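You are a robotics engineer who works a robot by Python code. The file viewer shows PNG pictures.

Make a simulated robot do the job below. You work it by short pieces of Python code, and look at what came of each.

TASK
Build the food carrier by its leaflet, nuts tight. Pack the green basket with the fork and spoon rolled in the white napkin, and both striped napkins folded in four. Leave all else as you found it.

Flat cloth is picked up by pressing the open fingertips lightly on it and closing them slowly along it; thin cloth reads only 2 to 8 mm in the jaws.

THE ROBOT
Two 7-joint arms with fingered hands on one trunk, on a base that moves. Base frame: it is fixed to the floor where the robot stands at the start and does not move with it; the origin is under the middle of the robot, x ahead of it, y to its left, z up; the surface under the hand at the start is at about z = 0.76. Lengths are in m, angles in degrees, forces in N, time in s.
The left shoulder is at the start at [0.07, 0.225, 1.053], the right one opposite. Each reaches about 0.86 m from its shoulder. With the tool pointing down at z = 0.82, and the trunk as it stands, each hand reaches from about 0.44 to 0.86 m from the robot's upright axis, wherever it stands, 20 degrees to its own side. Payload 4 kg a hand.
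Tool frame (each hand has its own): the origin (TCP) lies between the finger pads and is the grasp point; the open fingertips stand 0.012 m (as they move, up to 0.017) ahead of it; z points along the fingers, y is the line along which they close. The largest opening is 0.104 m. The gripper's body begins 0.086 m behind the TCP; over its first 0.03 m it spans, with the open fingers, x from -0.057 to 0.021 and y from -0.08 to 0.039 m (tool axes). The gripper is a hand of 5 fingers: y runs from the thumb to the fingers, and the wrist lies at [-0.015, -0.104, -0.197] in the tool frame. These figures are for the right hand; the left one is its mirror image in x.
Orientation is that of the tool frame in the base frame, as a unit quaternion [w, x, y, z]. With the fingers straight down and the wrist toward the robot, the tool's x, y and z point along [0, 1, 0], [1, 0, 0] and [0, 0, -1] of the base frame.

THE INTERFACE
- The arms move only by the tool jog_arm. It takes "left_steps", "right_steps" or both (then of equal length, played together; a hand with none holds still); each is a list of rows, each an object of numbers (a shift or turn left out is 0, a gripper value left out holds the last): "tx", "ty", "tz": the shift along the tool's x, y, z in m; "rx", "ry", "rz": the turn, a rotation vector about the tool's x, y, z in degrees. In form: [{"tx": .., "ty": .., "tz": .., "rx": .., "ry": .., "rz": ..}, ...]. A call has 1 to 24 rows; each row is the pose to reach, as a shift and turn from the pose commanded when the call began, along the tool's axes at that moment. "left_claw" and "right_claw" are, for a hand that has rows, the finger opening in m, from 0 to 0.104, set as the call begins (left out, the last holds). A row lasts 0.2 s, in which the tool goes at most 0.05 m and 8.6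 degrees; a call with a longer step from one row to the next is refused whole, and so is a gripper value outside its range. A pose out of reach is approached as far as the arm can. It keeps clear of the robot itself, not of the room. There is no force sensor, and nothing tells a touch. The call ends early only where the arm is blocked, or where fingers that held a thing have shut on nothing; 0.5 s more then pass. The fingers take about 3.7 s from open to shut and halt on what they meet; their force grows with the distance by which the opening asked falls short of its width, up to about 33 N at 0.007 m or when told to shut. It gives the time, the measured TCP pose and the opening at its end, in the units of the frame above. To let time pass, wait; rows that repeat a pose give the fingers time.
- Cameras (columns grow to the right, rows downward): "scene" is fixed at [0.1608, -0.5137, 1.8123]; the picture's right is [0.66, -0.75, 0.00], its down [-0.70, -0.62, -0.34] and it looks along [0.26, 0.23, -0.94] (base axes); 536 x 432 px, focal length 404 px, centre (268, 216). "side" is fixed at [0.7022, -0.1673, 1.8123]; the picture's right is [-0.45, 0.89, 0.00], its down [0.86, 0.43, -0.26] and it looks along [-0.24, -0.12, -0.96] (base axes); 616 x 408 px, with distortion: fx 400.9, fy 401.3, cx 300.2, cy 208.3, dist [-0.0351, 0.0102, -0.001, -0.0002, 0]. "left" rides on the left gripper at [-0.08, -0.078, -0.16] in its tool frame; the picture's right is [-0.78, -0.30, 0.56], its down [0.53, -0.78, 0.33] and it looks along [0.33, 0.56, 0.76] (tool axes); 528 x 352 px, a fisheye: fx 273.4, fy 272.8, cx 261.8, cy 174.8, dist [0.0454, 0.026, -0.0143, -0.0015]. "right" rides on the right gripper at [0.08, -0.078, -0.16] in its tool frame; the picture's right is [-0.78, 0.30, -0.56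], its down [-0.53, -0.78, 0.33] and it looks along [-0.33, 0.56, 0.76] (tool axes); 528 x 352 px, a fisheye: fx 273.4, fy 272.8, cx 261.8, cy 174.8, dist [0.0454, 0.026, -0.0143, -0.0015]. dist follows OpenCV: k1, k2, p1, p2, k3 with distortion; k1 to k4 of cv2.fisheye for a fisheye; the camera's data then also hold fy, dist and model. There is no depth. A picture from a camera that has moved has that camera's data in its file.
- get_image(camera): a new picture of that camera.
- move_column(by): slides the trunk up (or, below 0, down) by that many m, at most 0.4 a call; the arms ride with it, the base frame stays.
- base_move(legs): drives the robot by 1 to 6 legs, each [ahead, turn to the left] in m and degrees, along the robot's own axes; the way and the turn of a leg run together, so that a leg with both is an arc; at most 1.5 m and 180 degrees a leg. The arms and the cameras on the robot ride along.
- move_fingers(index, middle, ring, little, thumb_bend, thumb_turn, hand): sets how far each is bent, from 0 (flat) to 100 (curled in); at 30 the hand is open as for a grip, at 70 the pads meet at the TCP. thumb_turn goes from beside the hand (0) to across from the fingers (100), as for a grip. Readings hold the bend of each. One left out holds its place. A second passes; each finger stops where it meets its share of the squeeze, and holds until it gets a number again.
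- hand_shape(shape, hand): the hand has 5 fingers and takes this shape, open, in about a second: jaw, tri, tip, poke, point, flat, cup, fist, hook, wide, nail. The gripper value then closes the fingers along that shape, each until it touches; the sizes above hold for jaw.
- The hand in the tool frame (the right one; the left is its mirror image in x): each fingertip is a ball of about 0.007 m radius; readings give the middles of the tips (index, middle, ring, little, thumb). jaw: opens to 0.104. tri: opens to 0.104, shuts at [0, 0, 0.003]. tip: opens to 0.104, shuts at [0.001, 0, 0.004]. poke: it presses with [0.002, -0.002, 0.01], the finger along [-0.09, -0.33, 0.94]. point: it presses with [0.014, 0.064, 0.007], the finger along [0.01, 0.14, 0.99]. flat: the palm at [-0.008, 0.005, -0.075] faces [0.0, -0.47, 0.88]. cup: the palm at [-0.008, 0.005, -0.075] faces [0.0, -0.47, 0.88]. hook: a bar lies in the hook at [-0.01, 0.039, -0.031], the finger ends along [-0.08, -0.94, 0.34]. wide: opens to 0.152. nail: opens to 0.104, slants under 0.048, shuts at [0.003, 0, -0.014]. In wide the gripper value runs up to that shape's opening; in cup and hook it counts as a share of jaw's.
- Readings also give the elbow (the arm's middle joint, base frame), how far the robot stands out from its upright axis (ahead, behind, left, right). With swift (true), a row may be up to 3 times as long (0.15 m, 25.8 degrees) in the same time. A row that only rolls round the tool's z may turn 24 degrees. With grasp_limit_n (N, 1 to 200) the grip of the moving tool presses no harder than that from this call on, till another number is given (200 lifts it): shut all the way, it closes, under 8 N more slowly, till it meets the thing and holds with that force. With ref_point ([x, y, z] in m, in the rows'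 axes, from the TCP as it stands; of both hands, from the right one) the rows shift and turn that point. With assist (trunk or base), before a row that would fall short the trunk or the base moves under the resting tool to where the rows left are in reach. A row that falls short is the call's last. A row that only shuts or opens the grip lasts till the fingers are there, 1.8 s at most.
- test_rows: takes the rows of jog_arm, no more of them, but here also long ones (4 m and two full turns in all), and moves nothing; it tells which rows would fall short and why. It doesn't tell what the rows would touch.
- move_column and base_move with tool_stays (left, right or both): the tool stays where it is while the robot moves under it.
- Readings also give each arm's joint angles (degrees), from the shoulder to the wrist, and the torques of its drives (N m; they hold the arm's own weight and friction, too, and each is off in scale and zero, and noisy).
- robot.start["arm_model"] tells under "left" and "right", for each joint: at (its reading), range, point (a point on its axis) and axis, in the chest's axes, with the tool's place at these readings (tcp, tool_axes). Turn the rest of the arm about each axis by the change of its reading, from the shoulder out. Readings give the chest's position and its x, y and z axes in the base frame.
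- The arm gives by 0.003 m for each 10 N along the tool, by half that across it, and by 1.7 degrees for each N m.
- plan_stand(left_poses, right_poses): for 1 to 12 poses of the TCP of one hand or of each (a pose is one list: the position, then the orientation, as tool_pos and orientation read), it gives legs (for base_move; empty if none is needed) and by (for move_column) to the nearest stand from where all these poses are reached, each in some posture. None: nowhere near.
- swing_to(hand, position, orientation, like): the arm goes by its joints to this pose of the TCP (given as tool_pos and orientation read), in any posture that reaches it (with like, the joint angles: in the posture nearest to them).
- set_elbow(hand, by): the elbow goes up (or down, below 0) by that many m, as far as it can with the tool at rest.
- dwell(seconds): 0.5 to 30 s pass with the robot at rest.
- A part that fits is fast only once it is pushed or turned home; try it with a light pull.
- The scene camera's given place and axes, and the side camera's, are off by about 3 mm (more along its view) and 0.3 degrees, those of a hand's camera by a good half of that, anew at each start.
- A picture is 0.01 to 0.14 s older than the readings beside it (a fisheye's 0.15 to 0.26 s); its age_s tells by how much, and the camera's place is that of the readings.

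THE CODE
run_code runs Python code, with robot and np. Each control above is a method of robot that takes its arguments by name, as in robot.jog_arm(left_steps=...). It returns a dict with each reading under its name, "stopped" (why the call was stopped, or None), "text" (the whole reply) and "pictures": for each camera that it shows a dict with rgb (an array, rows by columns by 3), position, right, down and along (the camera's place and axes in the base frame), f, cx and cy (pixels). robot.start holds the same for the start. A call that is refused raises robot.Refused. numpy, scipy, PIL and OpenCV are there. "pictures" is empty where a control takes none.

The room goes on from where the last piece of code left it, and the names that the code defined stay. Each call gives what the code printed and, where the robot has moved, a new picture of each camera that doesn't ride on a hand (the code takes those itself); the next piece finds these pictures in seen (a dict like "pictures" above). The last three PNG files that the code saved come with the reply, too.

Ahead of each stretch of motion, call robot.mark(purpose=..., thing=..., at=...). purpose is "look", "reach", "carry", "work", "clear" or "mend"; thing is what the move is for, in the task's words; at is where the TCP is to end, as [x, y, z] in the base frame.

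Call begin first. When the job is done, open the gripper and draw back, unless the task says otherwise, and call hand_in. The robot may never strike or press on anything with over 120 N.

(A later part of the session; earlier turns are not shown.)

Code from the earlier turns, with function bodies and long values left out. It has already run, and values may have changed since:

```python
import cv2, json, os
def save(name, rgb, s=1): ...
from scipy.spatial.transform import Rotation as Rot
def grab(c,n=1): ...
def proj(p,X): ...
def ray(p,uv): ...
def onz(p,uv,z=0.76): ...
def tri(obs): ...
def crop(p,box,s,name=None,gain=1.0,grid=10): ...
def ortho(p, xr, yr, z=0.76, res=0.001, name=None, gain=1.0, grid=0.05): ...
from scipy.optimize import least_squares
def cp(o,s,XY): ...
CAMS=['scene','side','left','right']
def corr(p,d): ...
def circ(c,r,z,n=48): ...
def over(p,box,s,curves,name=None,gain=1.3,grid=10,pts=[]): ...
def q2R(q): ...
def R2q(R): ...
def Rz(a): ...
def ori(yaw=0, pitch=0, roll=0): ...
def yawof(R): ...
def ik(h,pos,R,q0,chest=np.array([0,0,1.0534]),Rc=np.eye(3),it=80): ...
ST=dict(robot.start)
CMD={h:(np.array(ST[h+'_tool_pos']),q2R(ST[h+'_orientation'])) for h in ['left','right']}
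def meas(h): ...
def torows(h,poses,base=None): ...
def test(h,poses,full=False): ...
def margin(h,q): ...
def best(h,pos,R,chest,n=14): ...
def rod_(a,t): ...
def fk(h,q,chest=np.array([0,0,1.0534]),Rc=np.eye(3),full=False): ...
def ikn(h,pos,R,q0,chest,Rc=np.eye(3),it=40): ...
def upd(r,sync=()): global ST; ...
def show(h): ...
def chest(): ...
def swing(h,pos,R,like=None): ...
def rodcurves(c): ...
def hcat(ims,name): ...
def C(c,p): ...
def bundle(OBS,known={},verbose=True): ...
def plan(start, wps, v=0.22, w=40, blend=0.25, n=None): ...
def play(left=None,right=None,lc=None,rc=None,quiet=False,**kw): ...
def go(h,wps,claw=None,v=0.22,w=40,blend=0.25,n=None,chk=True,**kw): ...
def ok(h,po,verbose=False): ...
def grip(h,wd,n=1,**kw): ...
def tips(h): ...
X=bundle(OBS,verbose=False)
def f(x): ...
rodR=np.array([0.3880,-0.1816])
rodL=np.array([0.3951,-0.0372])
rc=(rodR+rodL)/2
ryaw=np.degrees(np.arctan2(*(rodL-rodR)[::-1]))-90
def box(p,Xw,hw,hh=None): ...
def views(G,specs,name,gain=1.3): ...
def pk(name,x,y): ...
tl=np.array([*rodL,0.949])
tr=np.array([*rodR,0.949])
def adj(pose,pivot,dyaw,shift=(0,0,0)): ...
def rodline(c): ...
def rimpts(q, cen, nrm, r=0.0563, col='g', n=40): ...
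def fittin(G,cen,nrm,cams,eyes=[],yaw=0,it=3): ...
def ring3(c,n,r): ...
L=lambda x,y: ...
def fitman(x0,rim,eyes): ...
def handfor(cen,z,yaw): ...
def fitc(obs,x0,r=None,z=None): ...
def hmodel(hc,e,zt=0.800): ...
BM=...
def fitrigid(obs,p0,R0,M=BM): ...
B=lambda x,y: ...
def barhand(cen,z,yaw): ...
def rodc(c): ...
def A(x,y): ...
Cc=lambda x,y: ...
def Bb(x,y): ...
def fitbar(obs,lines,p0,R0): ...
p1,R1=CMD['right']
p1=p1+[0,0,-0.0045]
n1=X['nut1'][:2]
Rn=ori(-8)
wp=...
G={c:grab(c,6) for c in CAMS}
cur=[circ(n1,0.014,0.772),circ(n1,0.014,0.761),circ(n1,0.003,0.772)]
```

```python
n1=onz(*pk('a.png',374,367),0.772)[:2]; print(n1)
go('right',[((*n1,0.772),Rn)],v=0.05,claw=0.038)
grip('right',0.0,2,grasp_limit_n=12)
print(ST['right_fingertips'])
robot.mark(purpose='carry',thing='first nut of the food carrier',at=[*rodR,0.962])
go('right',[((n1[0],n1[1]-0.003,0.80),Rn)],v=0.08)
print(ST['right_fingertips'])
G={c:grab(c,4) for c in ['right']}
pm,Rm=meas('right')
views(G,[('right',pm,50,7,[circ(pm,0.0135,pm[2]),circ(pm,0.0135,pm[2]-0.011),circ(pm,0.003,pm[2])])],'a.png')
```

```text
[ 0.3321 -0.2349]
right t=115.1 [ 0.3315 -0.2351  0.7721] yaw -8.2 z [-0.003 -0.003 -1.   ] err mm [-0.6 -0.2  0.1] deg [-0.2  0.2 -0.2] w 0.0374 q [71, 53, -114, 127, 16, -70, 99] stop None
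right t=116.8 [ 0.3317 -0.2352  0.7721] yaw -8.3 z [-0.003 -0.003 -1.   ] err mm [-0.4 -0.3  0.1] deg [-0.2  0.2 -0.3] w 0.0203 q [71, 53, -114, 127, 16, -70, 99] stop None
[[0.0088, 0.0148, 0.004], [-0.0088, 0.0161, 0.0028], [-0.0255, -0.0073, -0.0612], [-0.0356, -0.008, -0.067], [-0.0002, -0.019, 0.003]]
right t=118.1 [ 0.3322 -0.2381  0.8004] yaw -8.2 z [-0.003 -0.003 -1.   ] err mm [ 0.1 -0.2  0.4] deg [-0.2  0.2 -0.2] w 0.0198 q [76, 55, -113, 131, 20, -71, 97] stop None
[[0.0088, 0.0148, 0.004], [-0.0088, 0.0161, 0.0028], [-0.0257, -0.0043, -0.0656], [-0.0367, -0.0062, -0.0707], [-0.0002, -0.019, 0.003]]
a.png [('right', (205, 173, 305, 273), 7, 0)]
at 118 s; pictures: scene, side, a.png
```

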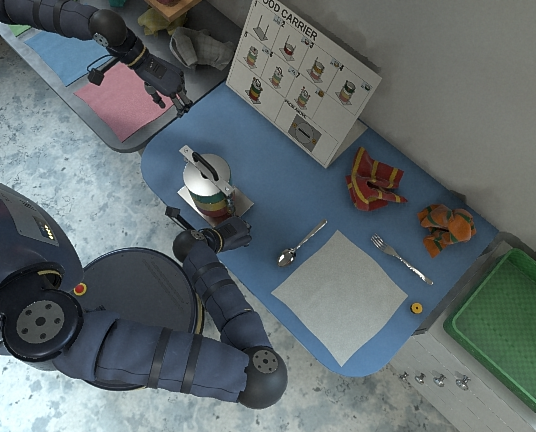

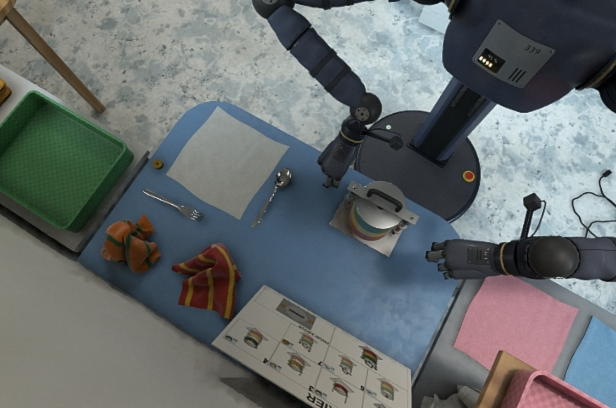

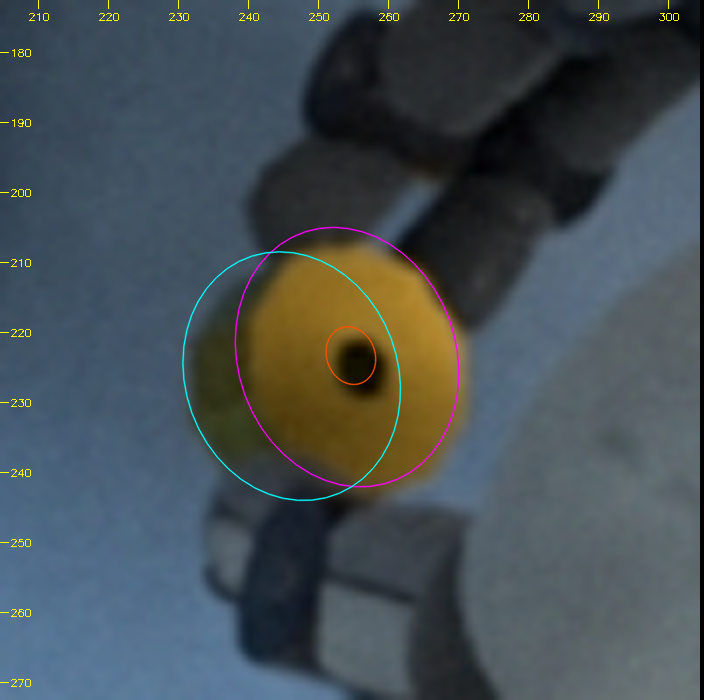

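```python
noff=np.array([-0.0013,-0.0007,0])
def nutpose(c,z,yaw): R=ori(yaw); return np.array([*c,z])-R@noff,R
ok('right',[((0.335,-0.245,0.99),ori(20)),nutpose(rodR,0.99,38),nutpose(rodR,0.955,38),nutpose(rodR,0.955,0),nutpose(rodR,0.955,-30),nutpose(rodR,0.955,-45),nutpose(rodR,0.955,-60)],True)
go('right',[((0.335,-0.243,0.97),ori(25)),((0.36,-0.215,0.995),ori(35)),nutpose(rodR,0.992,38)],v=0.18)
G={c:grab(c,6) for c in CAMS}
pm,Rm=meas('right'); nc=pm+Rm@noff
cur=[circ(rodR,0.0028,0.952),circ(rodR,0.004,0.939),circ(nc,0.003,nc[2]),circ(rodR,0.0045,0.909)]
views(G,[('right',tr+[0,0,0.015],45,9,cur),('side',tr,16,16,cur),('scene',tr,16,16,cur)],'a.png')
```

```text
every row is in reach
right t=120.4 [ 0.3883 -0.1801  0.9922] yaw 38.0 z [-0.002 -0.004 -1.   ] err mm [0.5 0.  0.2] deg [-0.2  0.1  0. ] w 0.0198 q [106, 54, -105, 123, 80, -50, 28] stop None
a.png [('right', (191, 188, 281, 278), 9, 0), ('side', (338, 169, 370, 201), 16, 814), ('scene', (210, 171, 242, 203), 16, 1330)]
at 120 s; pictures: scene, side, a.png
```

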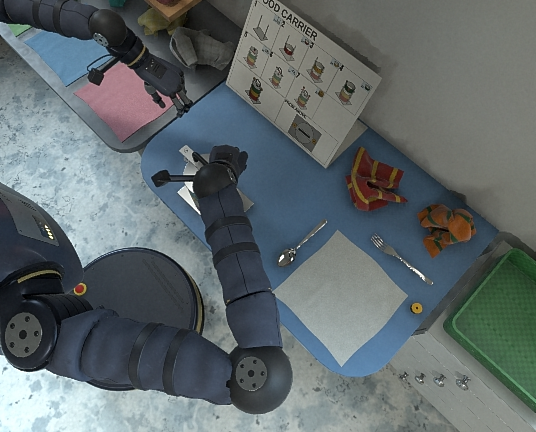

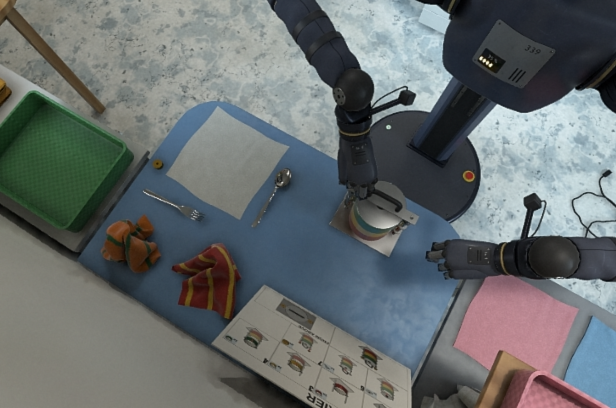

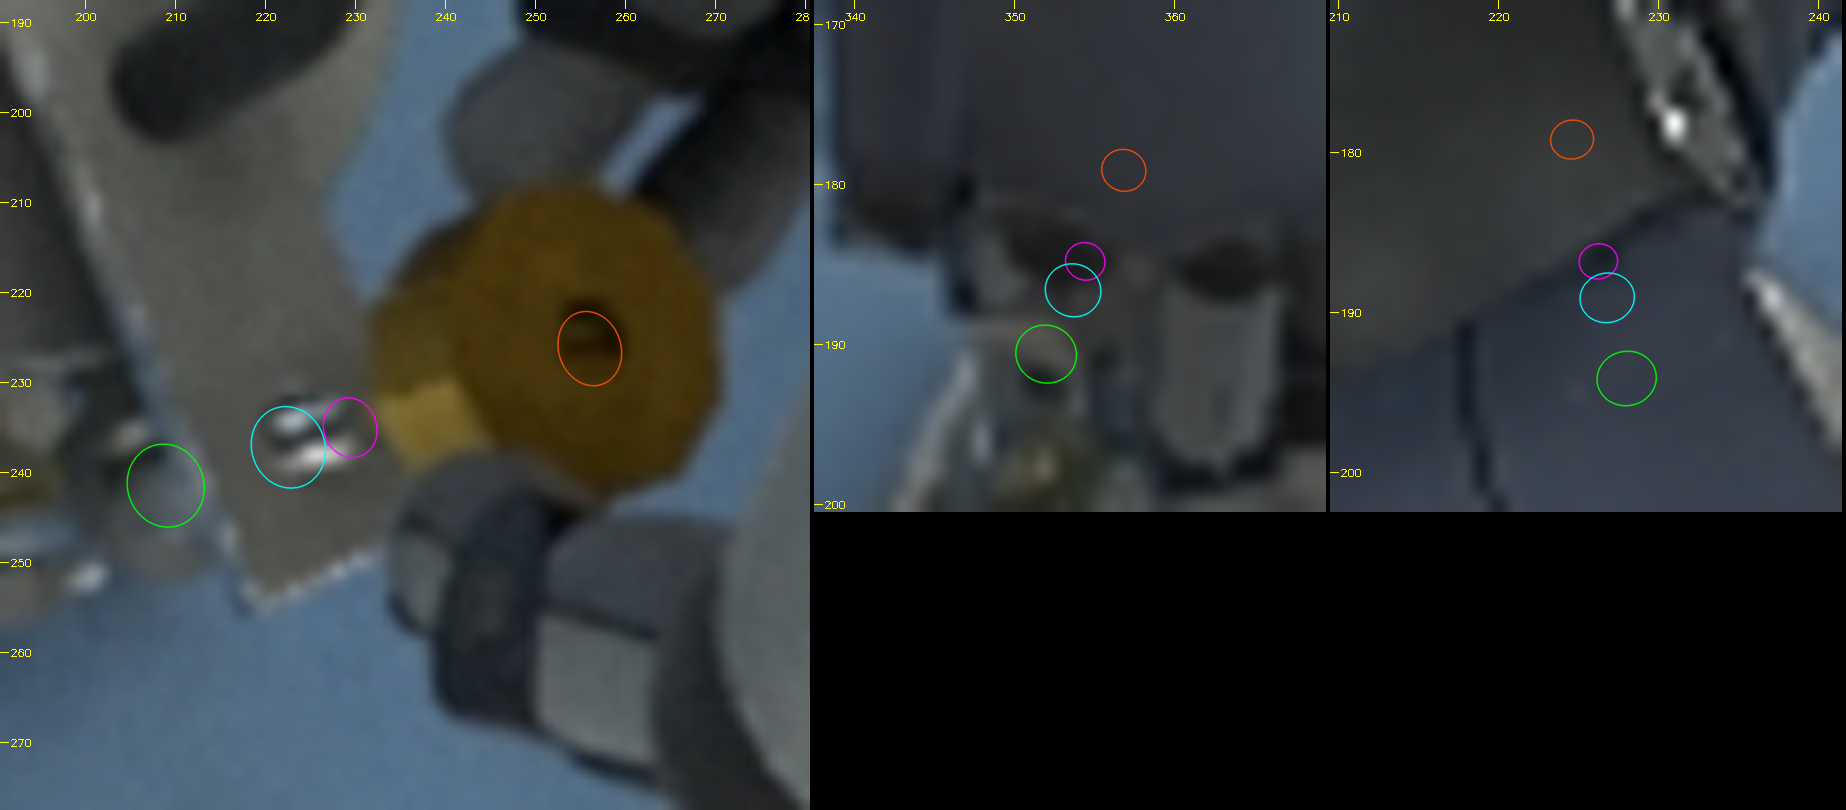

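```python
sR=onz(*pk('a.png',296,441),0.939)[:2]; nh=onz(*pk('a.png',590,336),pm[2]); noff=Rm.T@(nh-pm); noff[2]=0; print(sR,noff)
sR=(sR*2+rodR)/3; noff=(noff+np.array([-0.0012,-0.0007,0]))/2; print(sR,noff)
sRc=sR-[0.0004,0]
robot.mark(purpose='work',thing='first nut of the food carrier',at=[*rodR,0.952])
go('right',[(*nutpose(sRc,0.968,38),0.05),(*nutpose(sRc,0.958,38),0.015)])
G={c:grab(c,4) for c in ['right','left']}
pm,Rm=meas('right'); nc=pm+Rm@noff
cur=[circ(nc,0.003,nc[2]),circ(nc,0.0135,nc[2])]
views(G,[('right',nc,45,8,cur)],'a.png'); print(ST['right_fingertips'],ST['right_joint torques'])
```

```text
[ 0.389  -0.1815] [-0.001   0.0002  0.    ]
[ 0.3887 -0.1815] [-0.0011 -0.0002  0.    ]
right t=122.0 [ 0.3883 -0.1812  0.9585] yaw 37.9 z [-0.001 -0.002 -1.   ] err mm [ 0.5 -0.7  0.5] deg [-0.1  0.1 -0.1] w 0.0195 q [102, 54, -107, 124, 74, -47, 31] stop None
a.png [('right', (211, 181, 301, 271), 8, 0)]
[[0.0088, 0.0148, 0.004], [-0.0088, 0.0161, 0.0028], [-0.0257, -0.0043, -0.0656], [-0.0367, -0.0062, -0.0707], [-0.0002, -0.019, 0.003]] [13.11, -1.79, 6.98, -0.74, -0.19, 0.83, 0.03]
at 122 s; pictures: scene, side, a.png
```

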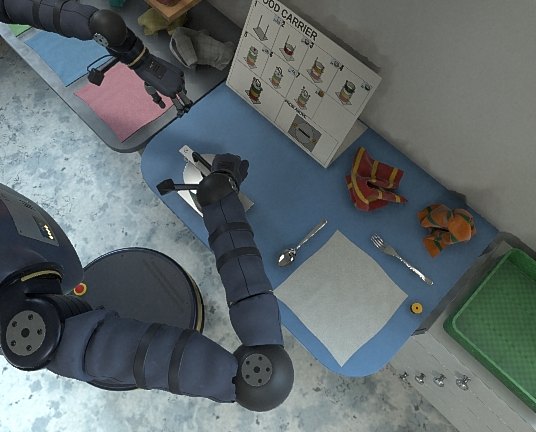

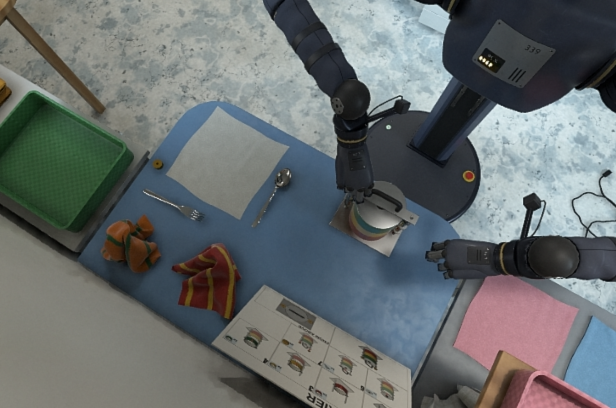

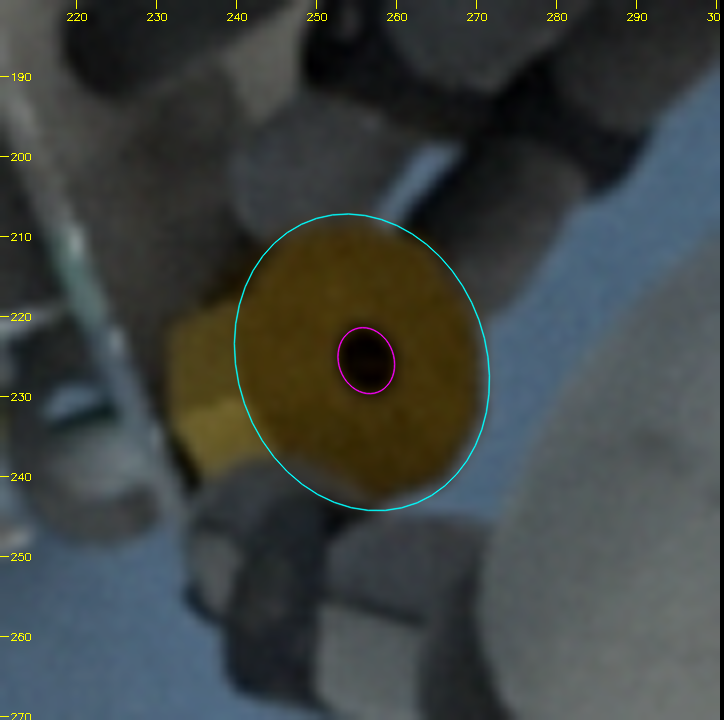

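```python
go('right',[(*nutpose(sRc,0.9535,38),0.015)])
G={c:grab(c,4) for c in ['right','left']}
pm,Rm=meas('right'); nc=pm+Rm@noff
cur=[circ(nc,0.003,nc[2]),circ(nc,0.0135,nc[2])]
views(G,[('right',nc,45,6,cur)],'a.png',gain=1.8); print(ST['right_fingertips'],ST['right_joint torques'])
```

```text
right t=122.8 [ 0.3882 -0.1812  0.9568] yaw 37.9 z [ 0.002 -0.001 -1.   ] err mm [ 0.4 -0.7  3.3] deg [-0.1 -0.1 -0.1] w 0.0195 q [101, 54, -107, 124, 73, -47, 31] stop None
a.png [('right', (211, 180, 301, 270), 6, 0)]
[[0.0093, 0.0142, 0.0044], [-0.0088, 0.0161, 0.0028], [-0.0257, -0.0043, -0.0656], [-0.0367, -0.0062, -0.0707], [-0.0002, -0.019, 0.003]] [10.59, -2.36, 5.22, 0.0, -0.21, 0.5, 0.11]
at 123 s; pictures: scene, side, a.png
```

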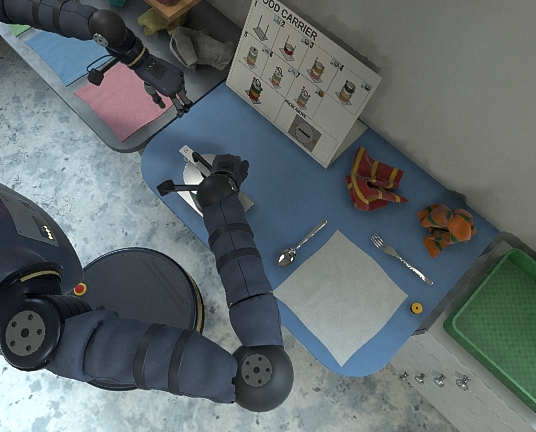

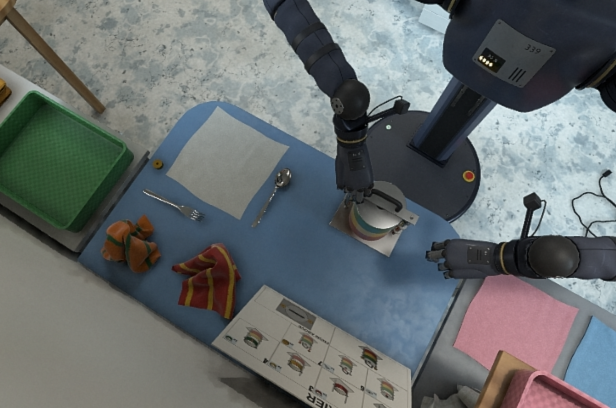

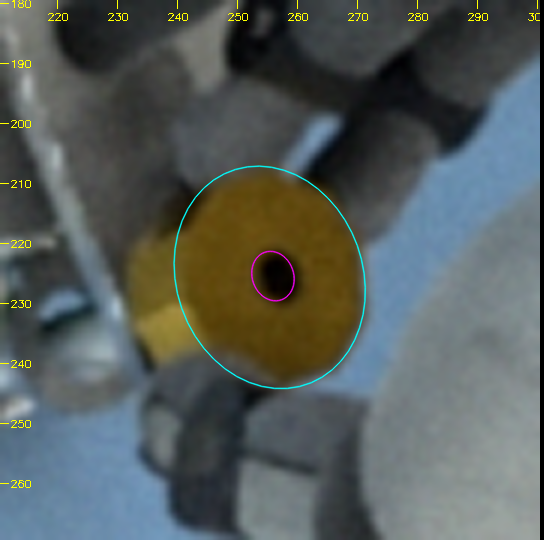

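```python
def arc(c,z0,z1,y0,y1,step=8.3):
    n=int(np.ceil(abs(y1-y0)/step)); return [nutpose(c,z0+(z1-z0)*k/n,y0+(y1-y0)*k/n) for k in range(1,n+1)]
po=arc(sRc,0.9545,0.9545,38,-52)
if ok('right',po): play(right=po)
G={c:grab(c,4) for c in ['right','left','side']}
pm,Rm=meas('right'); nc=pm+Rm@noff
cur=[circ(nc,0.003,nc[2]),circ(nc,0.0135,nc[2])]
views(G,[('right',nc,60,5,cur),('left',(tl+tr)/2,70,4,[circ(rodL,0.0028,0.952)])],'a.png',gain=1.5); print(ST['right_fingertips'],ST['right_joint torques'])
```

```text
right t=125.5 [ 0.3897 -0.1818  0.9563] yaw -52.1 z [ 0.006 -0.004 -1.   ] err mm [ 0.4 -0.8  1.8] deg [-0.3 -0.3 -0.1] w 0.0195 q [101, 28, -106, 120, 67, -103, 135] stop None
a.png [('right', (195, 164, 315, 284), 5, 0), ('left', (246, 0, 386, 140), 4, 604)]
[[0.0093, 0.0142, 0.0044], [-0.0088, 0.0161, 0.0028], [-0.0257, -0.0043, -0.0656], [-0.0367, -0.0062, -0.0707], [0.001, -0.0179, 0.0018]] [13.72, -1.51, 5.63, -0.29, -0.13, 0.0, 0.15]
at 125 s; pictures: scene, side, a.png
```

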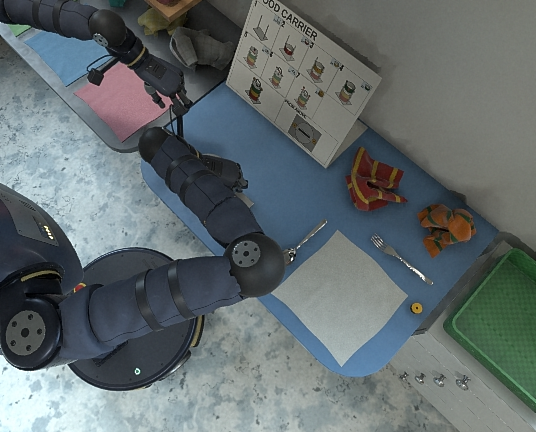

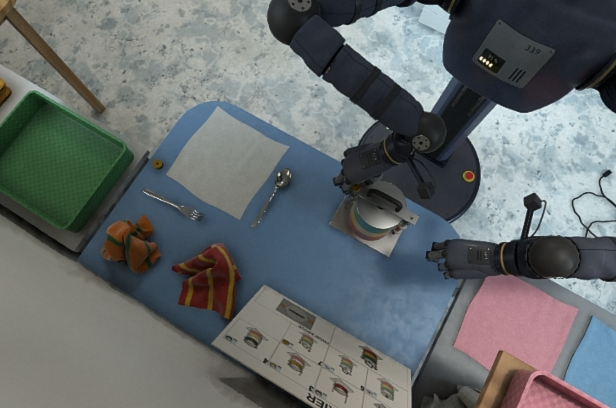

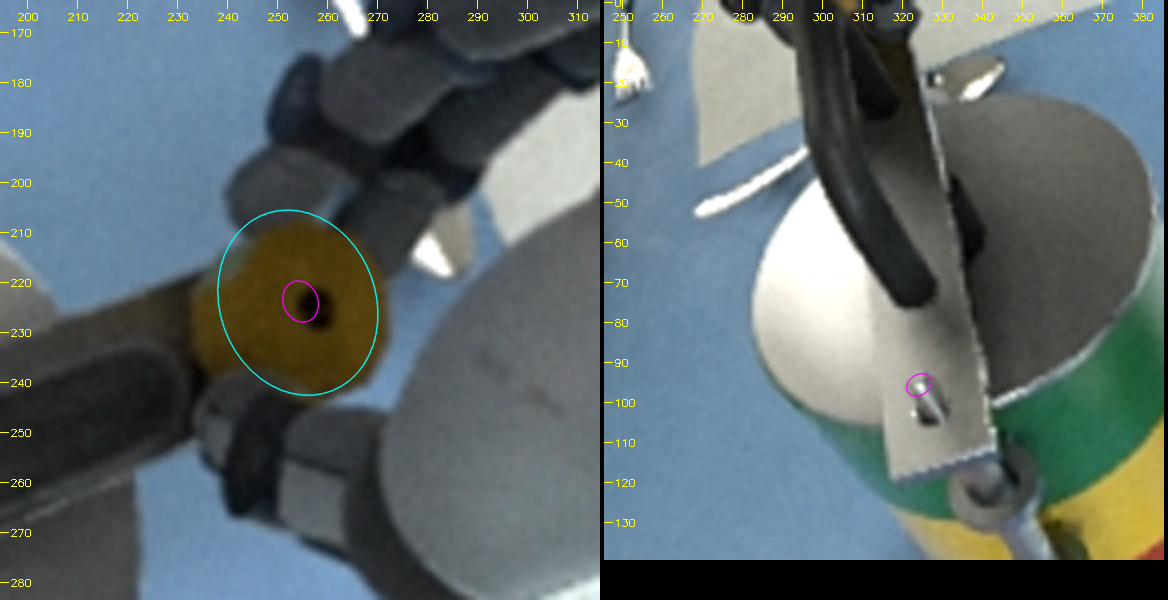

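```python
def rolls(p,y0,y1,step=23):
    n=int(np.ceil(abs(y1-y0)/step)); return [(np.array(p),ori(y0+(y1-y0)*k/n)) for k in range(1,n+1)]
pT=np.array([sRc[0]+0.0005,sRc[1]+0.0004,0.9565])
play(right=[CMD['right'],(pT,ori(-46))]+rolls(pT,-46,38),rc=0.034)
def nutlook(c,name=None,z=0.957):
    p=grab('right',4); q=C('right',p); b=box(q,[*c,z],40)
    sub=p['rgb'][b[1]:b[3],b[0]:b[2]].astype(float)
    u,v=proj(q,[*c,z])[0]-b[:2]; yy,xx=np.mgrid[:80,:80]; m=np.hypot(xx-u,yy-v)<9
    r=sub[...,0]; lvl=np.percentile(r[m],70); wgt=np.clip(0.7*lvl-r,0,None)*m
    uv=np.array([(wgt*xx).sum(),(wgt*yy).sum()])/max(wgt.sum(),1e-9)+b[:2]
    d=ray(q,uv); t=((np.array(c)-q['position'][:2])@d[:2])/(d[:2]@d[:2]); Xn=q['position']+t*d
    print('hole px',np.round(uv,2),'-> at axis',np.round(Xn,4))
    if name: over(q,box(q,[*c,z],50),6,[circ(c,0.0135,Xn[2]),circ(c,0.004,0.939)],name,gain=1.6)
    return p,uv
N0=nutlook(sR,'a.png')
```

```text
right t=128.0 [ 0.3892 -0.1811  0.9565] yaw 38.2 z [-0.003 -0.005 -1.   ] err mm [0.4 0.  0. ] deg [-0.3  0.2  0.2] w 0.0351 q [109, 52, -116, 123, 75, -42, 32] stop None
hole px [257.96 225.11] -> at axis [ 0.3886 -0.182   0.9605]
at 128 s; pictures: scene, side, a.png
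```

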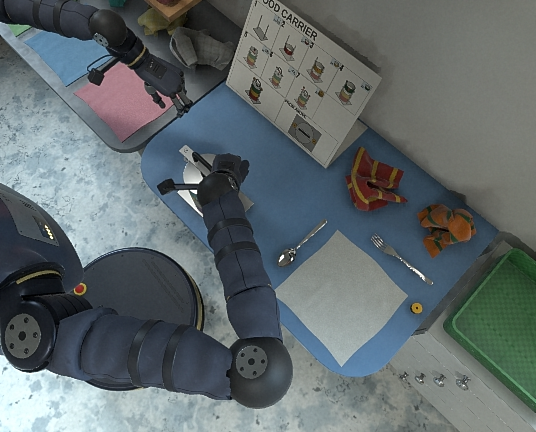

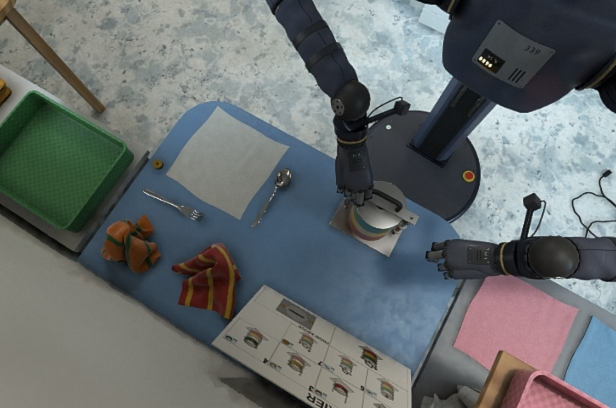

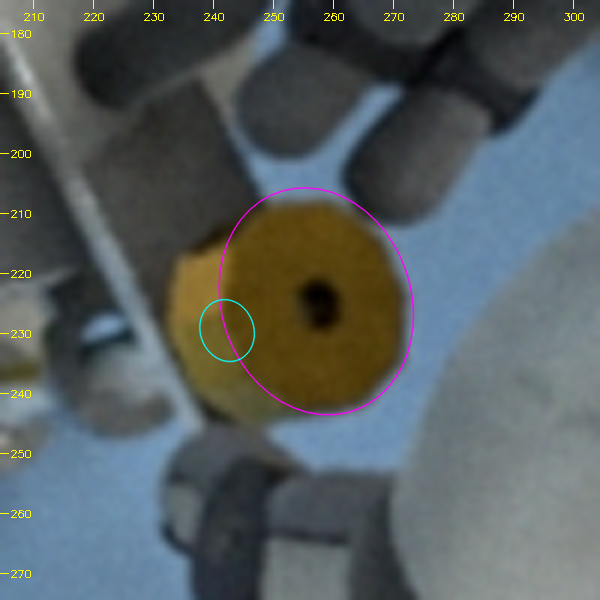

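```python
def stroke(pT,y0=38,y1=-52,dz=-0.0012,lim=18,step=15,back=True):
    pT=np.array(pT); n=int(np.ceil(abs(y1-y0)/step))
    a=play(right=[(pT,ori(y0))]+[(pT+[0,0,dz*min(1,k/2)],ori(y0+(y1-y0)*k/n)) for k in range(1,n+1)],rc=0.0,grasp_limit_n=lim)
    print('   tips',np.round(np.array(ST['right_fingertips'])[[0,1,4]]*1000,1).tolist(),'tq',ST['right_joint torques'])
    if a and back: play(right=[CMD['right'],(pT,ori(y1+8))]+rolls(pT,y1+8,y0),rc=0.034,quiet=True)
    return a
def stroke(pT,y0=38,y1=-52,dz=-0.0012,lim=18,step=15,back=True):
    pT=np.array(pT); pD=pT+[0,0,dz]
    a=play(right=[CMD['right'],(pD,ori(y0-7))]+rolls(pD,y0-7,y1,step),rc=0.0,grasp_limit_n=lim)
    print('   tips',np.round(np.array(ST['right_fingertips'])[[0,1,4]]*1000,1).tolist(),'tq',ST['right_joint torques'])
    if a and back: play(right=[CMD['right'],(pT,ori(y1+7))]+rolls(pT,y1+7,y0),rc=0.034,quiet=True)
    return a
stroke(pT)
N1=nutlook(sR,'a.png')
```

```text
right t=130.8 [ 0.3891 -0.1823  0.9557] yaw -52.4 z [ 0.003 -0.003 -1.   ] err mm [ 0.3 -1.2  0.4] deg [-0.2 -0.2 -0.4] w 0.0174 q [103, 27, -107, 120, 68, -102, 136] stop None
   tips [[10.0, 12.8, 3.8], [-8.9, 14.8, 3.6], [-0.2, -18.0, 3.4]] tq [14.7, -1.52, 7.12, -0.66, -0.45, -0.08, 0.13]
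hole px [257.02 225.91] -> at axis [ 0.3886 -0.1822  0.9607]
at 133 s; pictures: scene, side, a.png
```

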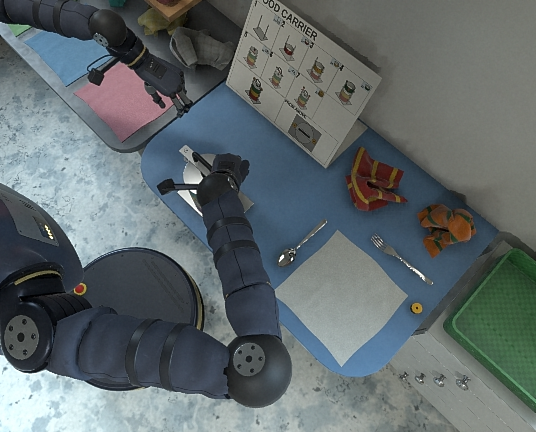

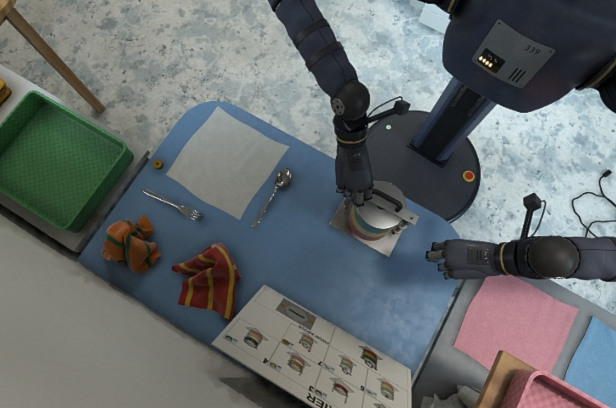

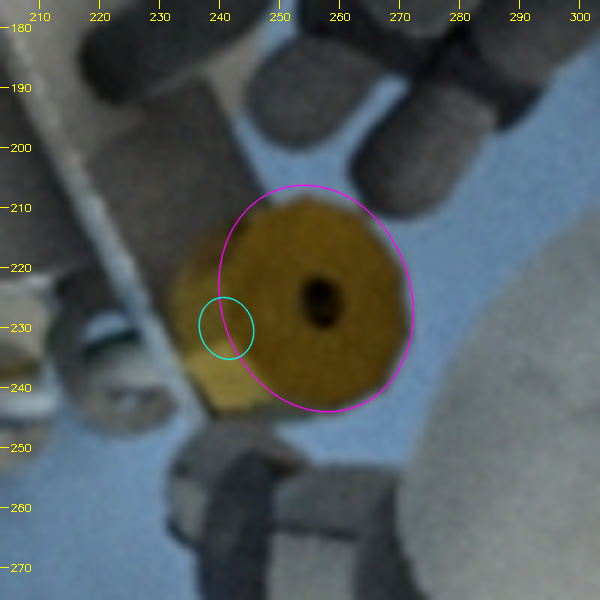

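```python
def reg(a,b,bx):
    x0,y0,x1,y1=bx; A_=cv2.cvtColor(a['rgb'],cv2.COLOR_RGB2GRAY).astype(np.float32); B_=cv2.cvtColor(b['rgb'],cv2.COLOR_RGB2GRAY).astype(np.float32)
    W=np.array([[1,0,x0],[0,1,y0]],np.float32)
    cc,W=cv2.findTransformECC(A_[y0:y1,x0:x1],B_,W,cv2.MOTION_TRANSLATION,(3,60,1e-5),None,1); return W[:,2]-[x0,y0]
def rel(N0,N1):
    s=reg(N0[0],N1[0],(185,165,228,245)); d=N1[1]-N0[1]-s; print('bar shift',np.round(s,2),'hole rel',np.round(d,2),'dz mm %.2f'%((d@[0.96,-0.29])/0.72)); return (d@[0.96,-0.29])/0.72
rel(N0,N1)
NS=[N0,N1]
for k in range(2):
    pT=pT+[0,0,-0.0005]
    stroke(pT); NS.append(nutlook(sR,'a.png')); rel(N0,NS[-1])
```

```text
bar shift [-0.11  0.52] hole rel [-0.83  0.28] dz mm -1.22
right t=136.5 [ 0.3895 -0.1829  0.9556] yaw -52.2 z [ 0.003 -0.009 -1.   ] err mm [ 0.7 -1.8  0.8] deg [-0.5 -0.2 -0.2] w 0.0179 q [104, 27, -109, 120, 69, -100, 136] stop None
   tips [[10.3, 12.8, 3.5], [-9.8, 15.3, 4.2], [-1.8, -19.4, 1.3]] tq [14.55, -1.68, 6.6, -0.86, -0.49, -0.04, 0.14]
hole px [256.91 225.47] -> at axis [ 0.3886 -0.182   0.9594]
bar shift [ 0.85 -0.21] hole rel [-1.9   0.58] dz mm -2.77
right t=141.9 [ 0.3897 -0.1827  0.955 ] yaw -52.2 z [ 0.004 -0.001 -1.   ] err mm [ 0.9 -1.6  0.7] deg [-0.  -0.3 -0.2] w 0.014 q [106, 26, -110, 120, 70, -99, 136] stop None
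   tips [[8.5, 13.2, 5.1], [-9.0, 14.2, 3.6], [-1.6, -19.2, 2.3]] tq [13.84, -1.73, 6.07, -0.98, -0.16, 0.18, 0.01]
hole px [256.46 225.3 ] -> at axis [ 0.3886 -0.1819  0.9576]
bar shift [ 0.32 -0.37] hole rel [-1.82  0.57] dz mm -2.66
at 145 s; pictures: scene, side, a.png
```

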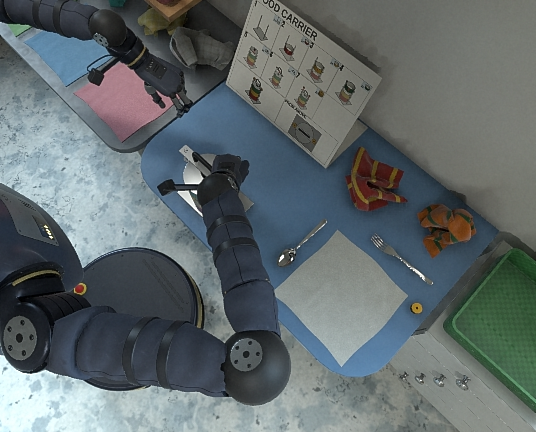

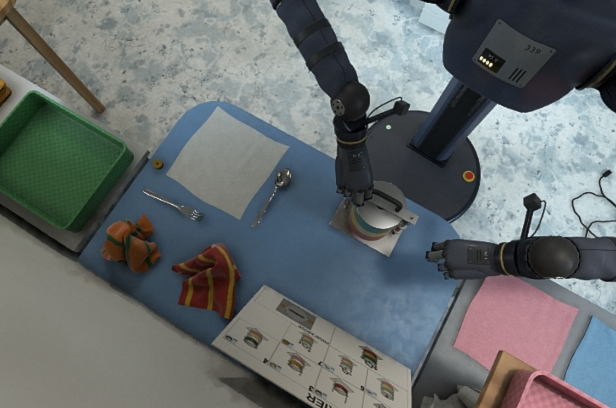

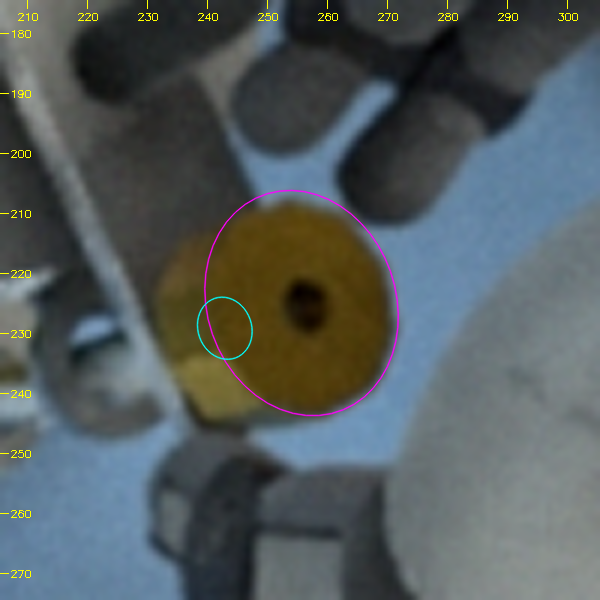

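```python
L0=grab('left',3); S0=grab('side',3)
def carrier():
    s=reg(S0,grab('side',3),(385,232,402,260)); print('   plate shift (side px)',np.round(s,2)); return np.linalg.norm(s)
for k in range(2):
    pT=pT+[0,0,-0.0009]
    stroke(pT); NS.append(nutlook(sR,'a.png',0.955)); rel(N0,NS[-1])
    if carrier()>1: break
```

```text
right t=147.8 [ 0.3892 -0.1827  0.9545] yaw -52.1 z [ 0.001 -0.004 -1.   ] err mm [ 0.4 -1.6  1.1] deg [-0.2 -0.1 -0.1] w 0.0159 q [107, 26, -112, 120, 71, -98, 137] stop None
   tips [[8.9, 12.9, 3.4], [-8.9, 14.9, 4.1], [0.1, -17.8, 2.9]] tq [14.03, -1.88, 5.77, -0.24, 0.05, 0.34, 0.12]
hole px [257.92 225.11] -> at axis [ 0.3886 -0.182   0.9584]
bar shift [ 1.45 -0.86] hole rel [-1.49  0.86] dz mm -2.33
   plate shift (side px) [-0.01  0.02]
right t=153.5 [ 0.3907 -0.1822  0.9534] yaw -52.6 z [ 0.006 -0.006 -1.   ] err mm [ 1.9 -1.1  0.9] deg [-0.4 -0.4 -0.6] w 0.0161 q [108, 25, -113, 120, 71, -97, 138] stop None
   tips [[9.2, 11.9, 4.4], [-10.3, 14.3, 3.6], [0.8, -18.6, 2.1]] tq [12.86, -1.65, 5.26, -0.08, 0.67, -0.35, -0.07]
hole px [258.54 225.2 ] -> at axis [ 0.3886 -0.1822  0.9589]
bar shift [ 1.85 -0.61] hole rel [-1.27  0.7 ] dz mm -1.98
   plate shift (side px) [-0.02  0.01]
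at 156 s; pictures: scene, side, a.png
```

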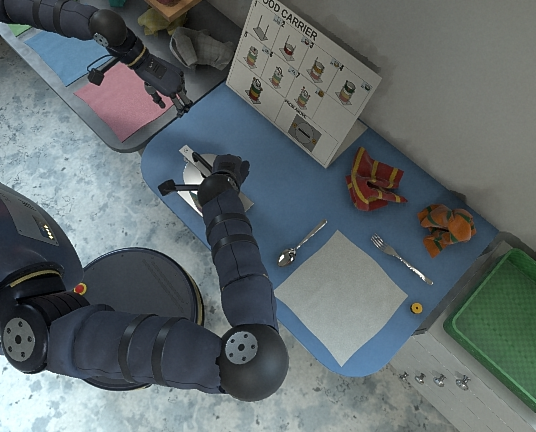

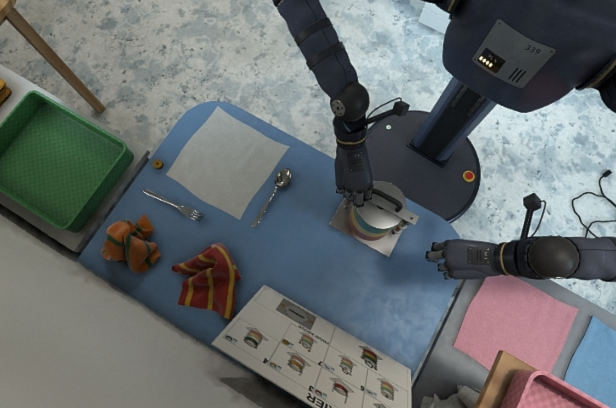

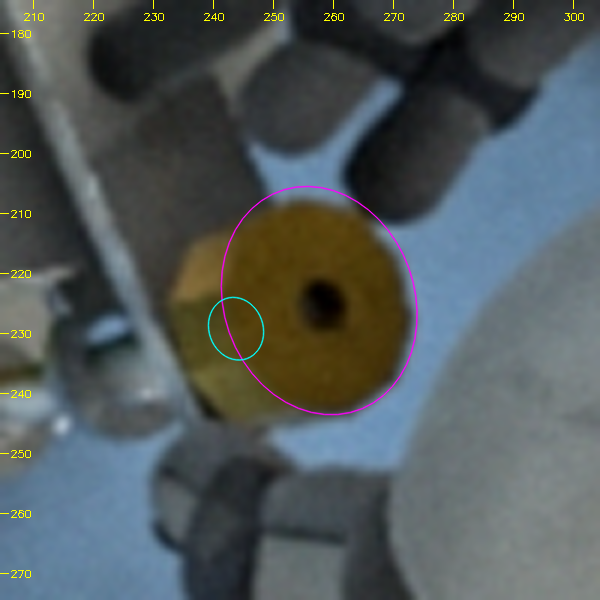

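```python
over(C('right',NS[-1][0]),(0,0,528,352),2.5,[],'a.png',gain=1.4,grid=20,pts=[[*rodL,0.95],X['pNR'],X['pNL'],X['leaf'],X['pFR']])
hcat([crop(n[0],(228,203,278,250),5.5,gain=2.2,grid=0) for n in NS],'b.png')
```

```text
at 156 s; pictures: a.png, b.png
```

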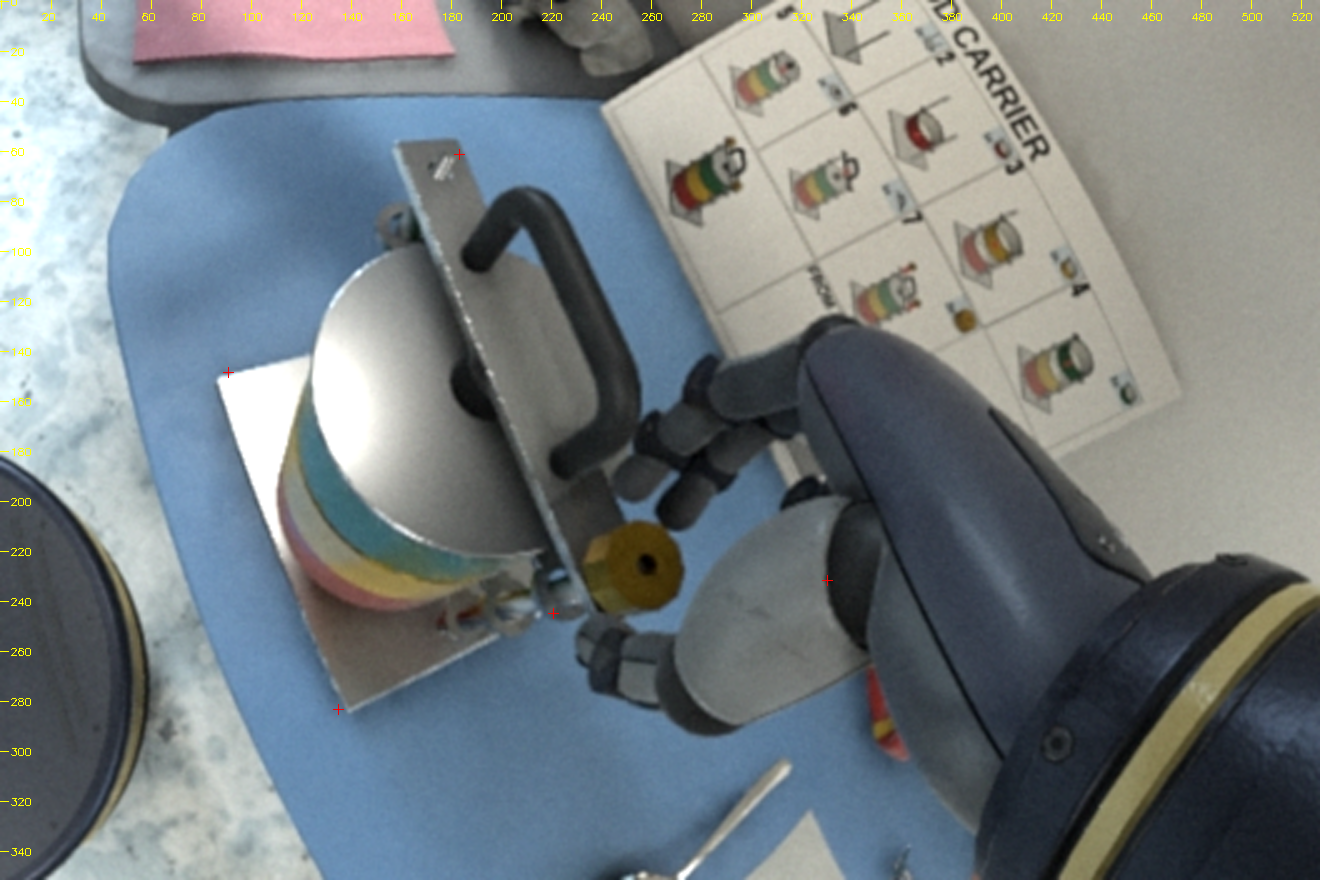

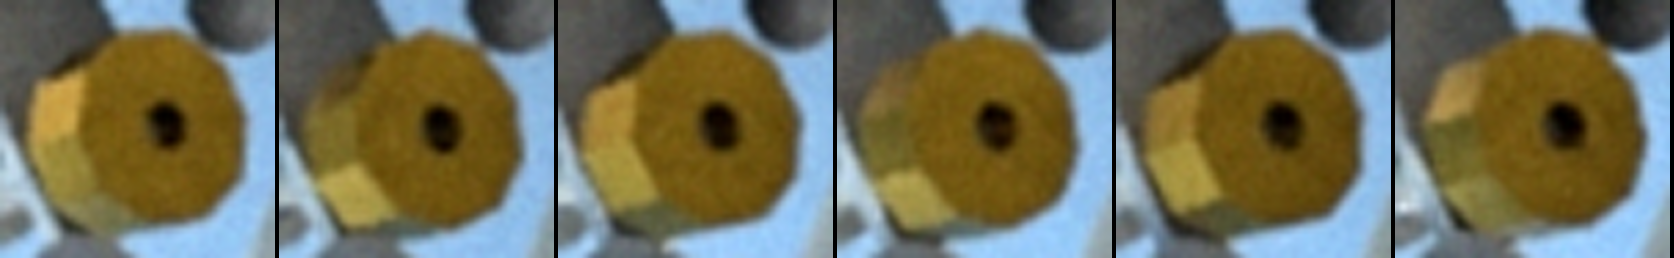

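```python
G={c:grab(c,6) for c in CAMS}
PL=np.array([X[k] for k in ['pNL','pNR','pFR','pFL','pNL']])
views(G,[('side',np.array([*rc,0.8]),50,6,[PL]),('left',np.array([*rc,0.82]),110,3,[PL]+rodc(rodL)[:2])],'a.png')
crop(G['right'],(140,40,290,260),6,'b.png',gain=1.5)
```

```text
a.png [('side', (321, 166, 421, 266), 6, 0), ('left', (245, 0, 465, 220), 3, 604)]
at 156 s; pictures: a.png, b.png
```

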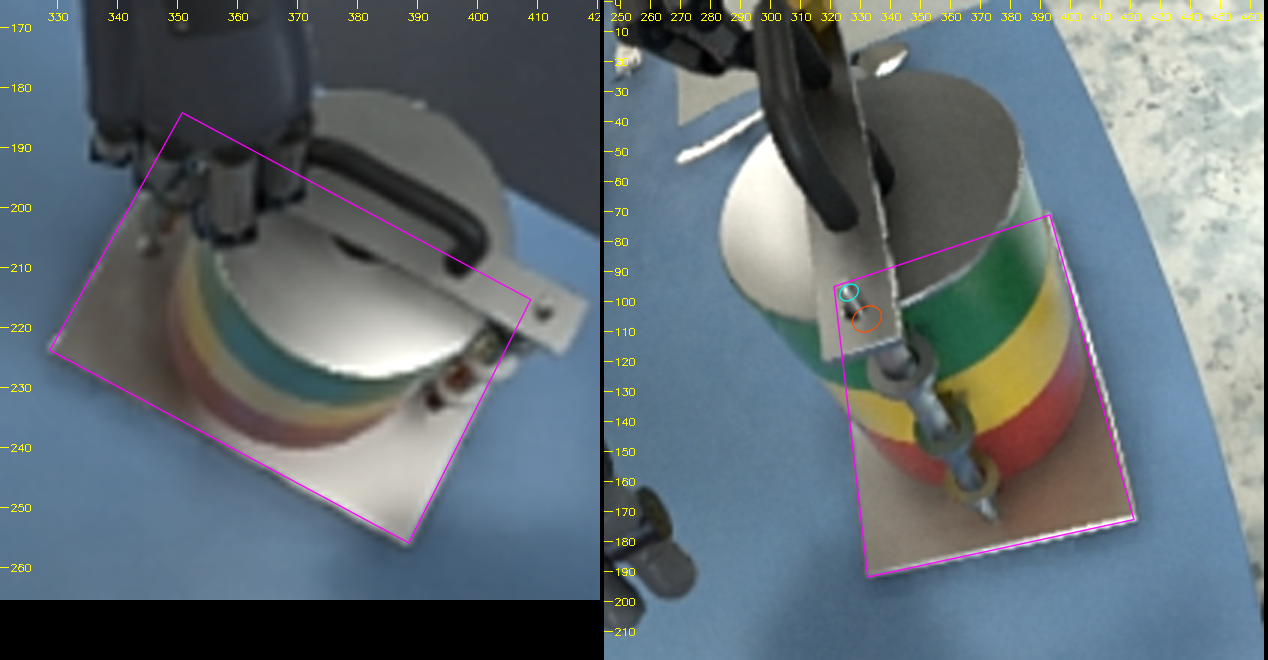

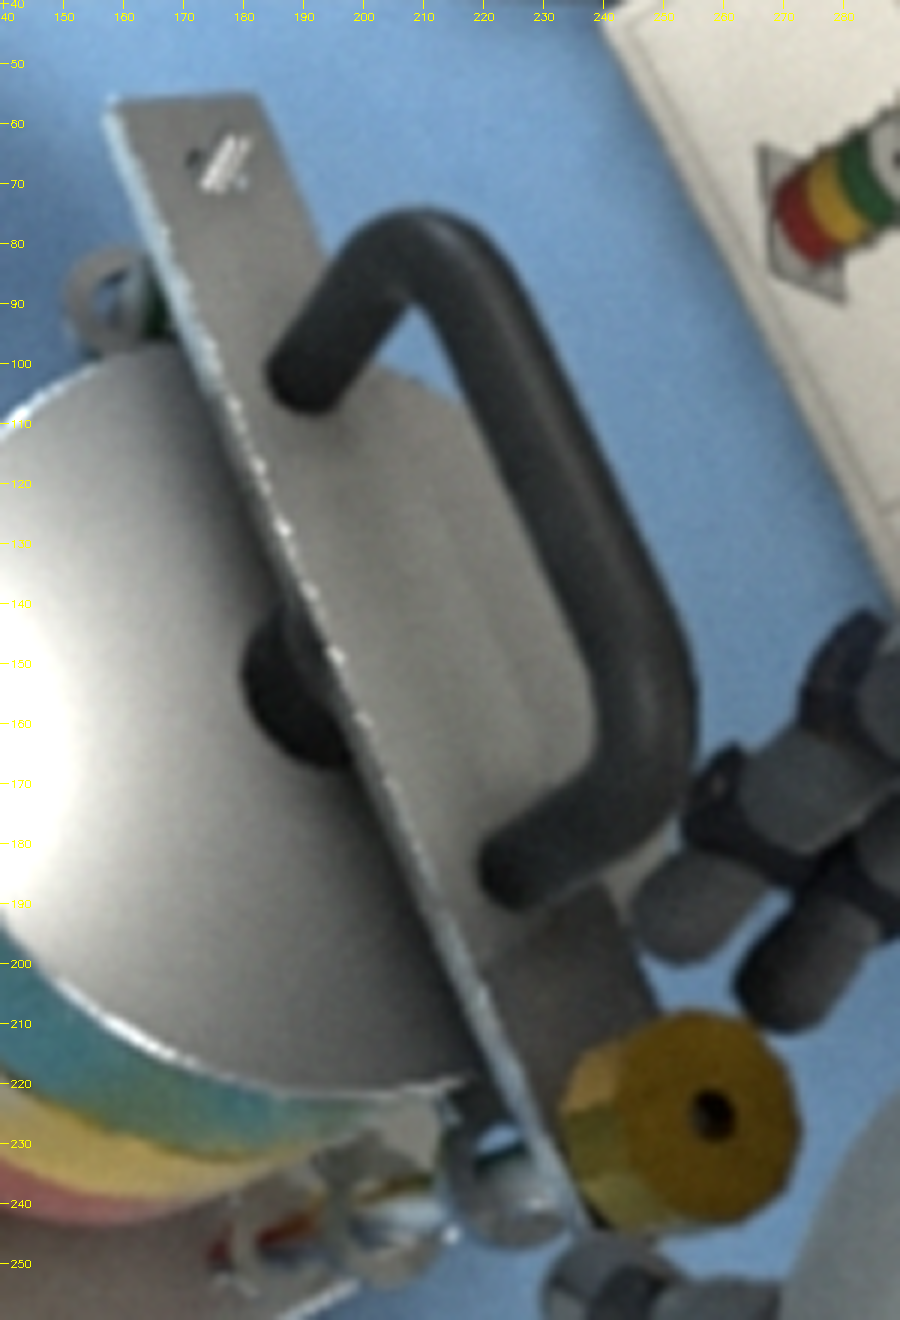

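```python
qr=C('right',G['right']); F=lambda x,y:(qr,cp((140,40),6,(x,y)))
obs=[('hn',F(217,172)),('n-',F(110,98)),('n+',F(260,92)),('pn',F(308,372)),('pf',F(518,868))]
lines=[(-.012,F(*v)) for v in [(165,235),(285,530),(365,718),(485,995),(577,1210)]]+[(.012,F(*v)) for v in [(322,245),(605,885),(655,1000)]]
def f(x):
    R=Rz(ryaw-90+x[3])@Rot.from_euler('x',x[4],degrees=True).as_matrix(); p0=np.array([*rc,0.939])+x[:3]; r=[]
    for k,(q,uv) in obs: r.append(proj(q,p0+R@np.array(BM[k]))[0]-uv)
    for y,(q,uv) in lines:
        v=p0+R@np.array([0,y,0])-q['position']; n=np.cross(R[:,0],ray(q,uv)); r.append([1400*(v@n)/np.linalg.norm(n)])
    r.append([x[4]/1.5]); return np.concatenate(r)
s=least_squares(f,np.zeros(5),x_scale=[.001]*3+[1,1]); print(s.x,np.round(s.fun,1))
hR_=np.array([*rc,0.939])+s.x[:3]+Rz(ryaw-90+s.x[3])@[0.072,0,0]; print(hR_)
d=ray(*F(713,1115)); t=((hR_[:2]-qr['position'][:2])@d[:2])/(d[:2]@d[:2]); Xn=qr['position']+t*d; print('nut top',Xn,'over bar',Xn[2]-hR_[2])
over(qr,(205,185,290,260),10,[circ(Xn,0.013,Xn[2]),circ(Xn,0.013,Xn[2]-0.012),circ(hR_,0.013,hR_[2])],'a.png',gain=2)
```

```text
[-0.0016  0.0005  0.0029  1.6894 -1.178 ] [-0.  -1.   0.5  0.2  0.3  0.5 -0.8  0.8 -0.5 -0.2 -0.1 -0.5 -0.7 -0.6  0.4  0.6  0.5  0.9 -0.8]
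[ 0.3885 -0.1809  0.9419]
nut top [ 0.3883 -0.1822  0.9589] over bar 0.01698988756863351
at 156 s; pictures: a.png
```

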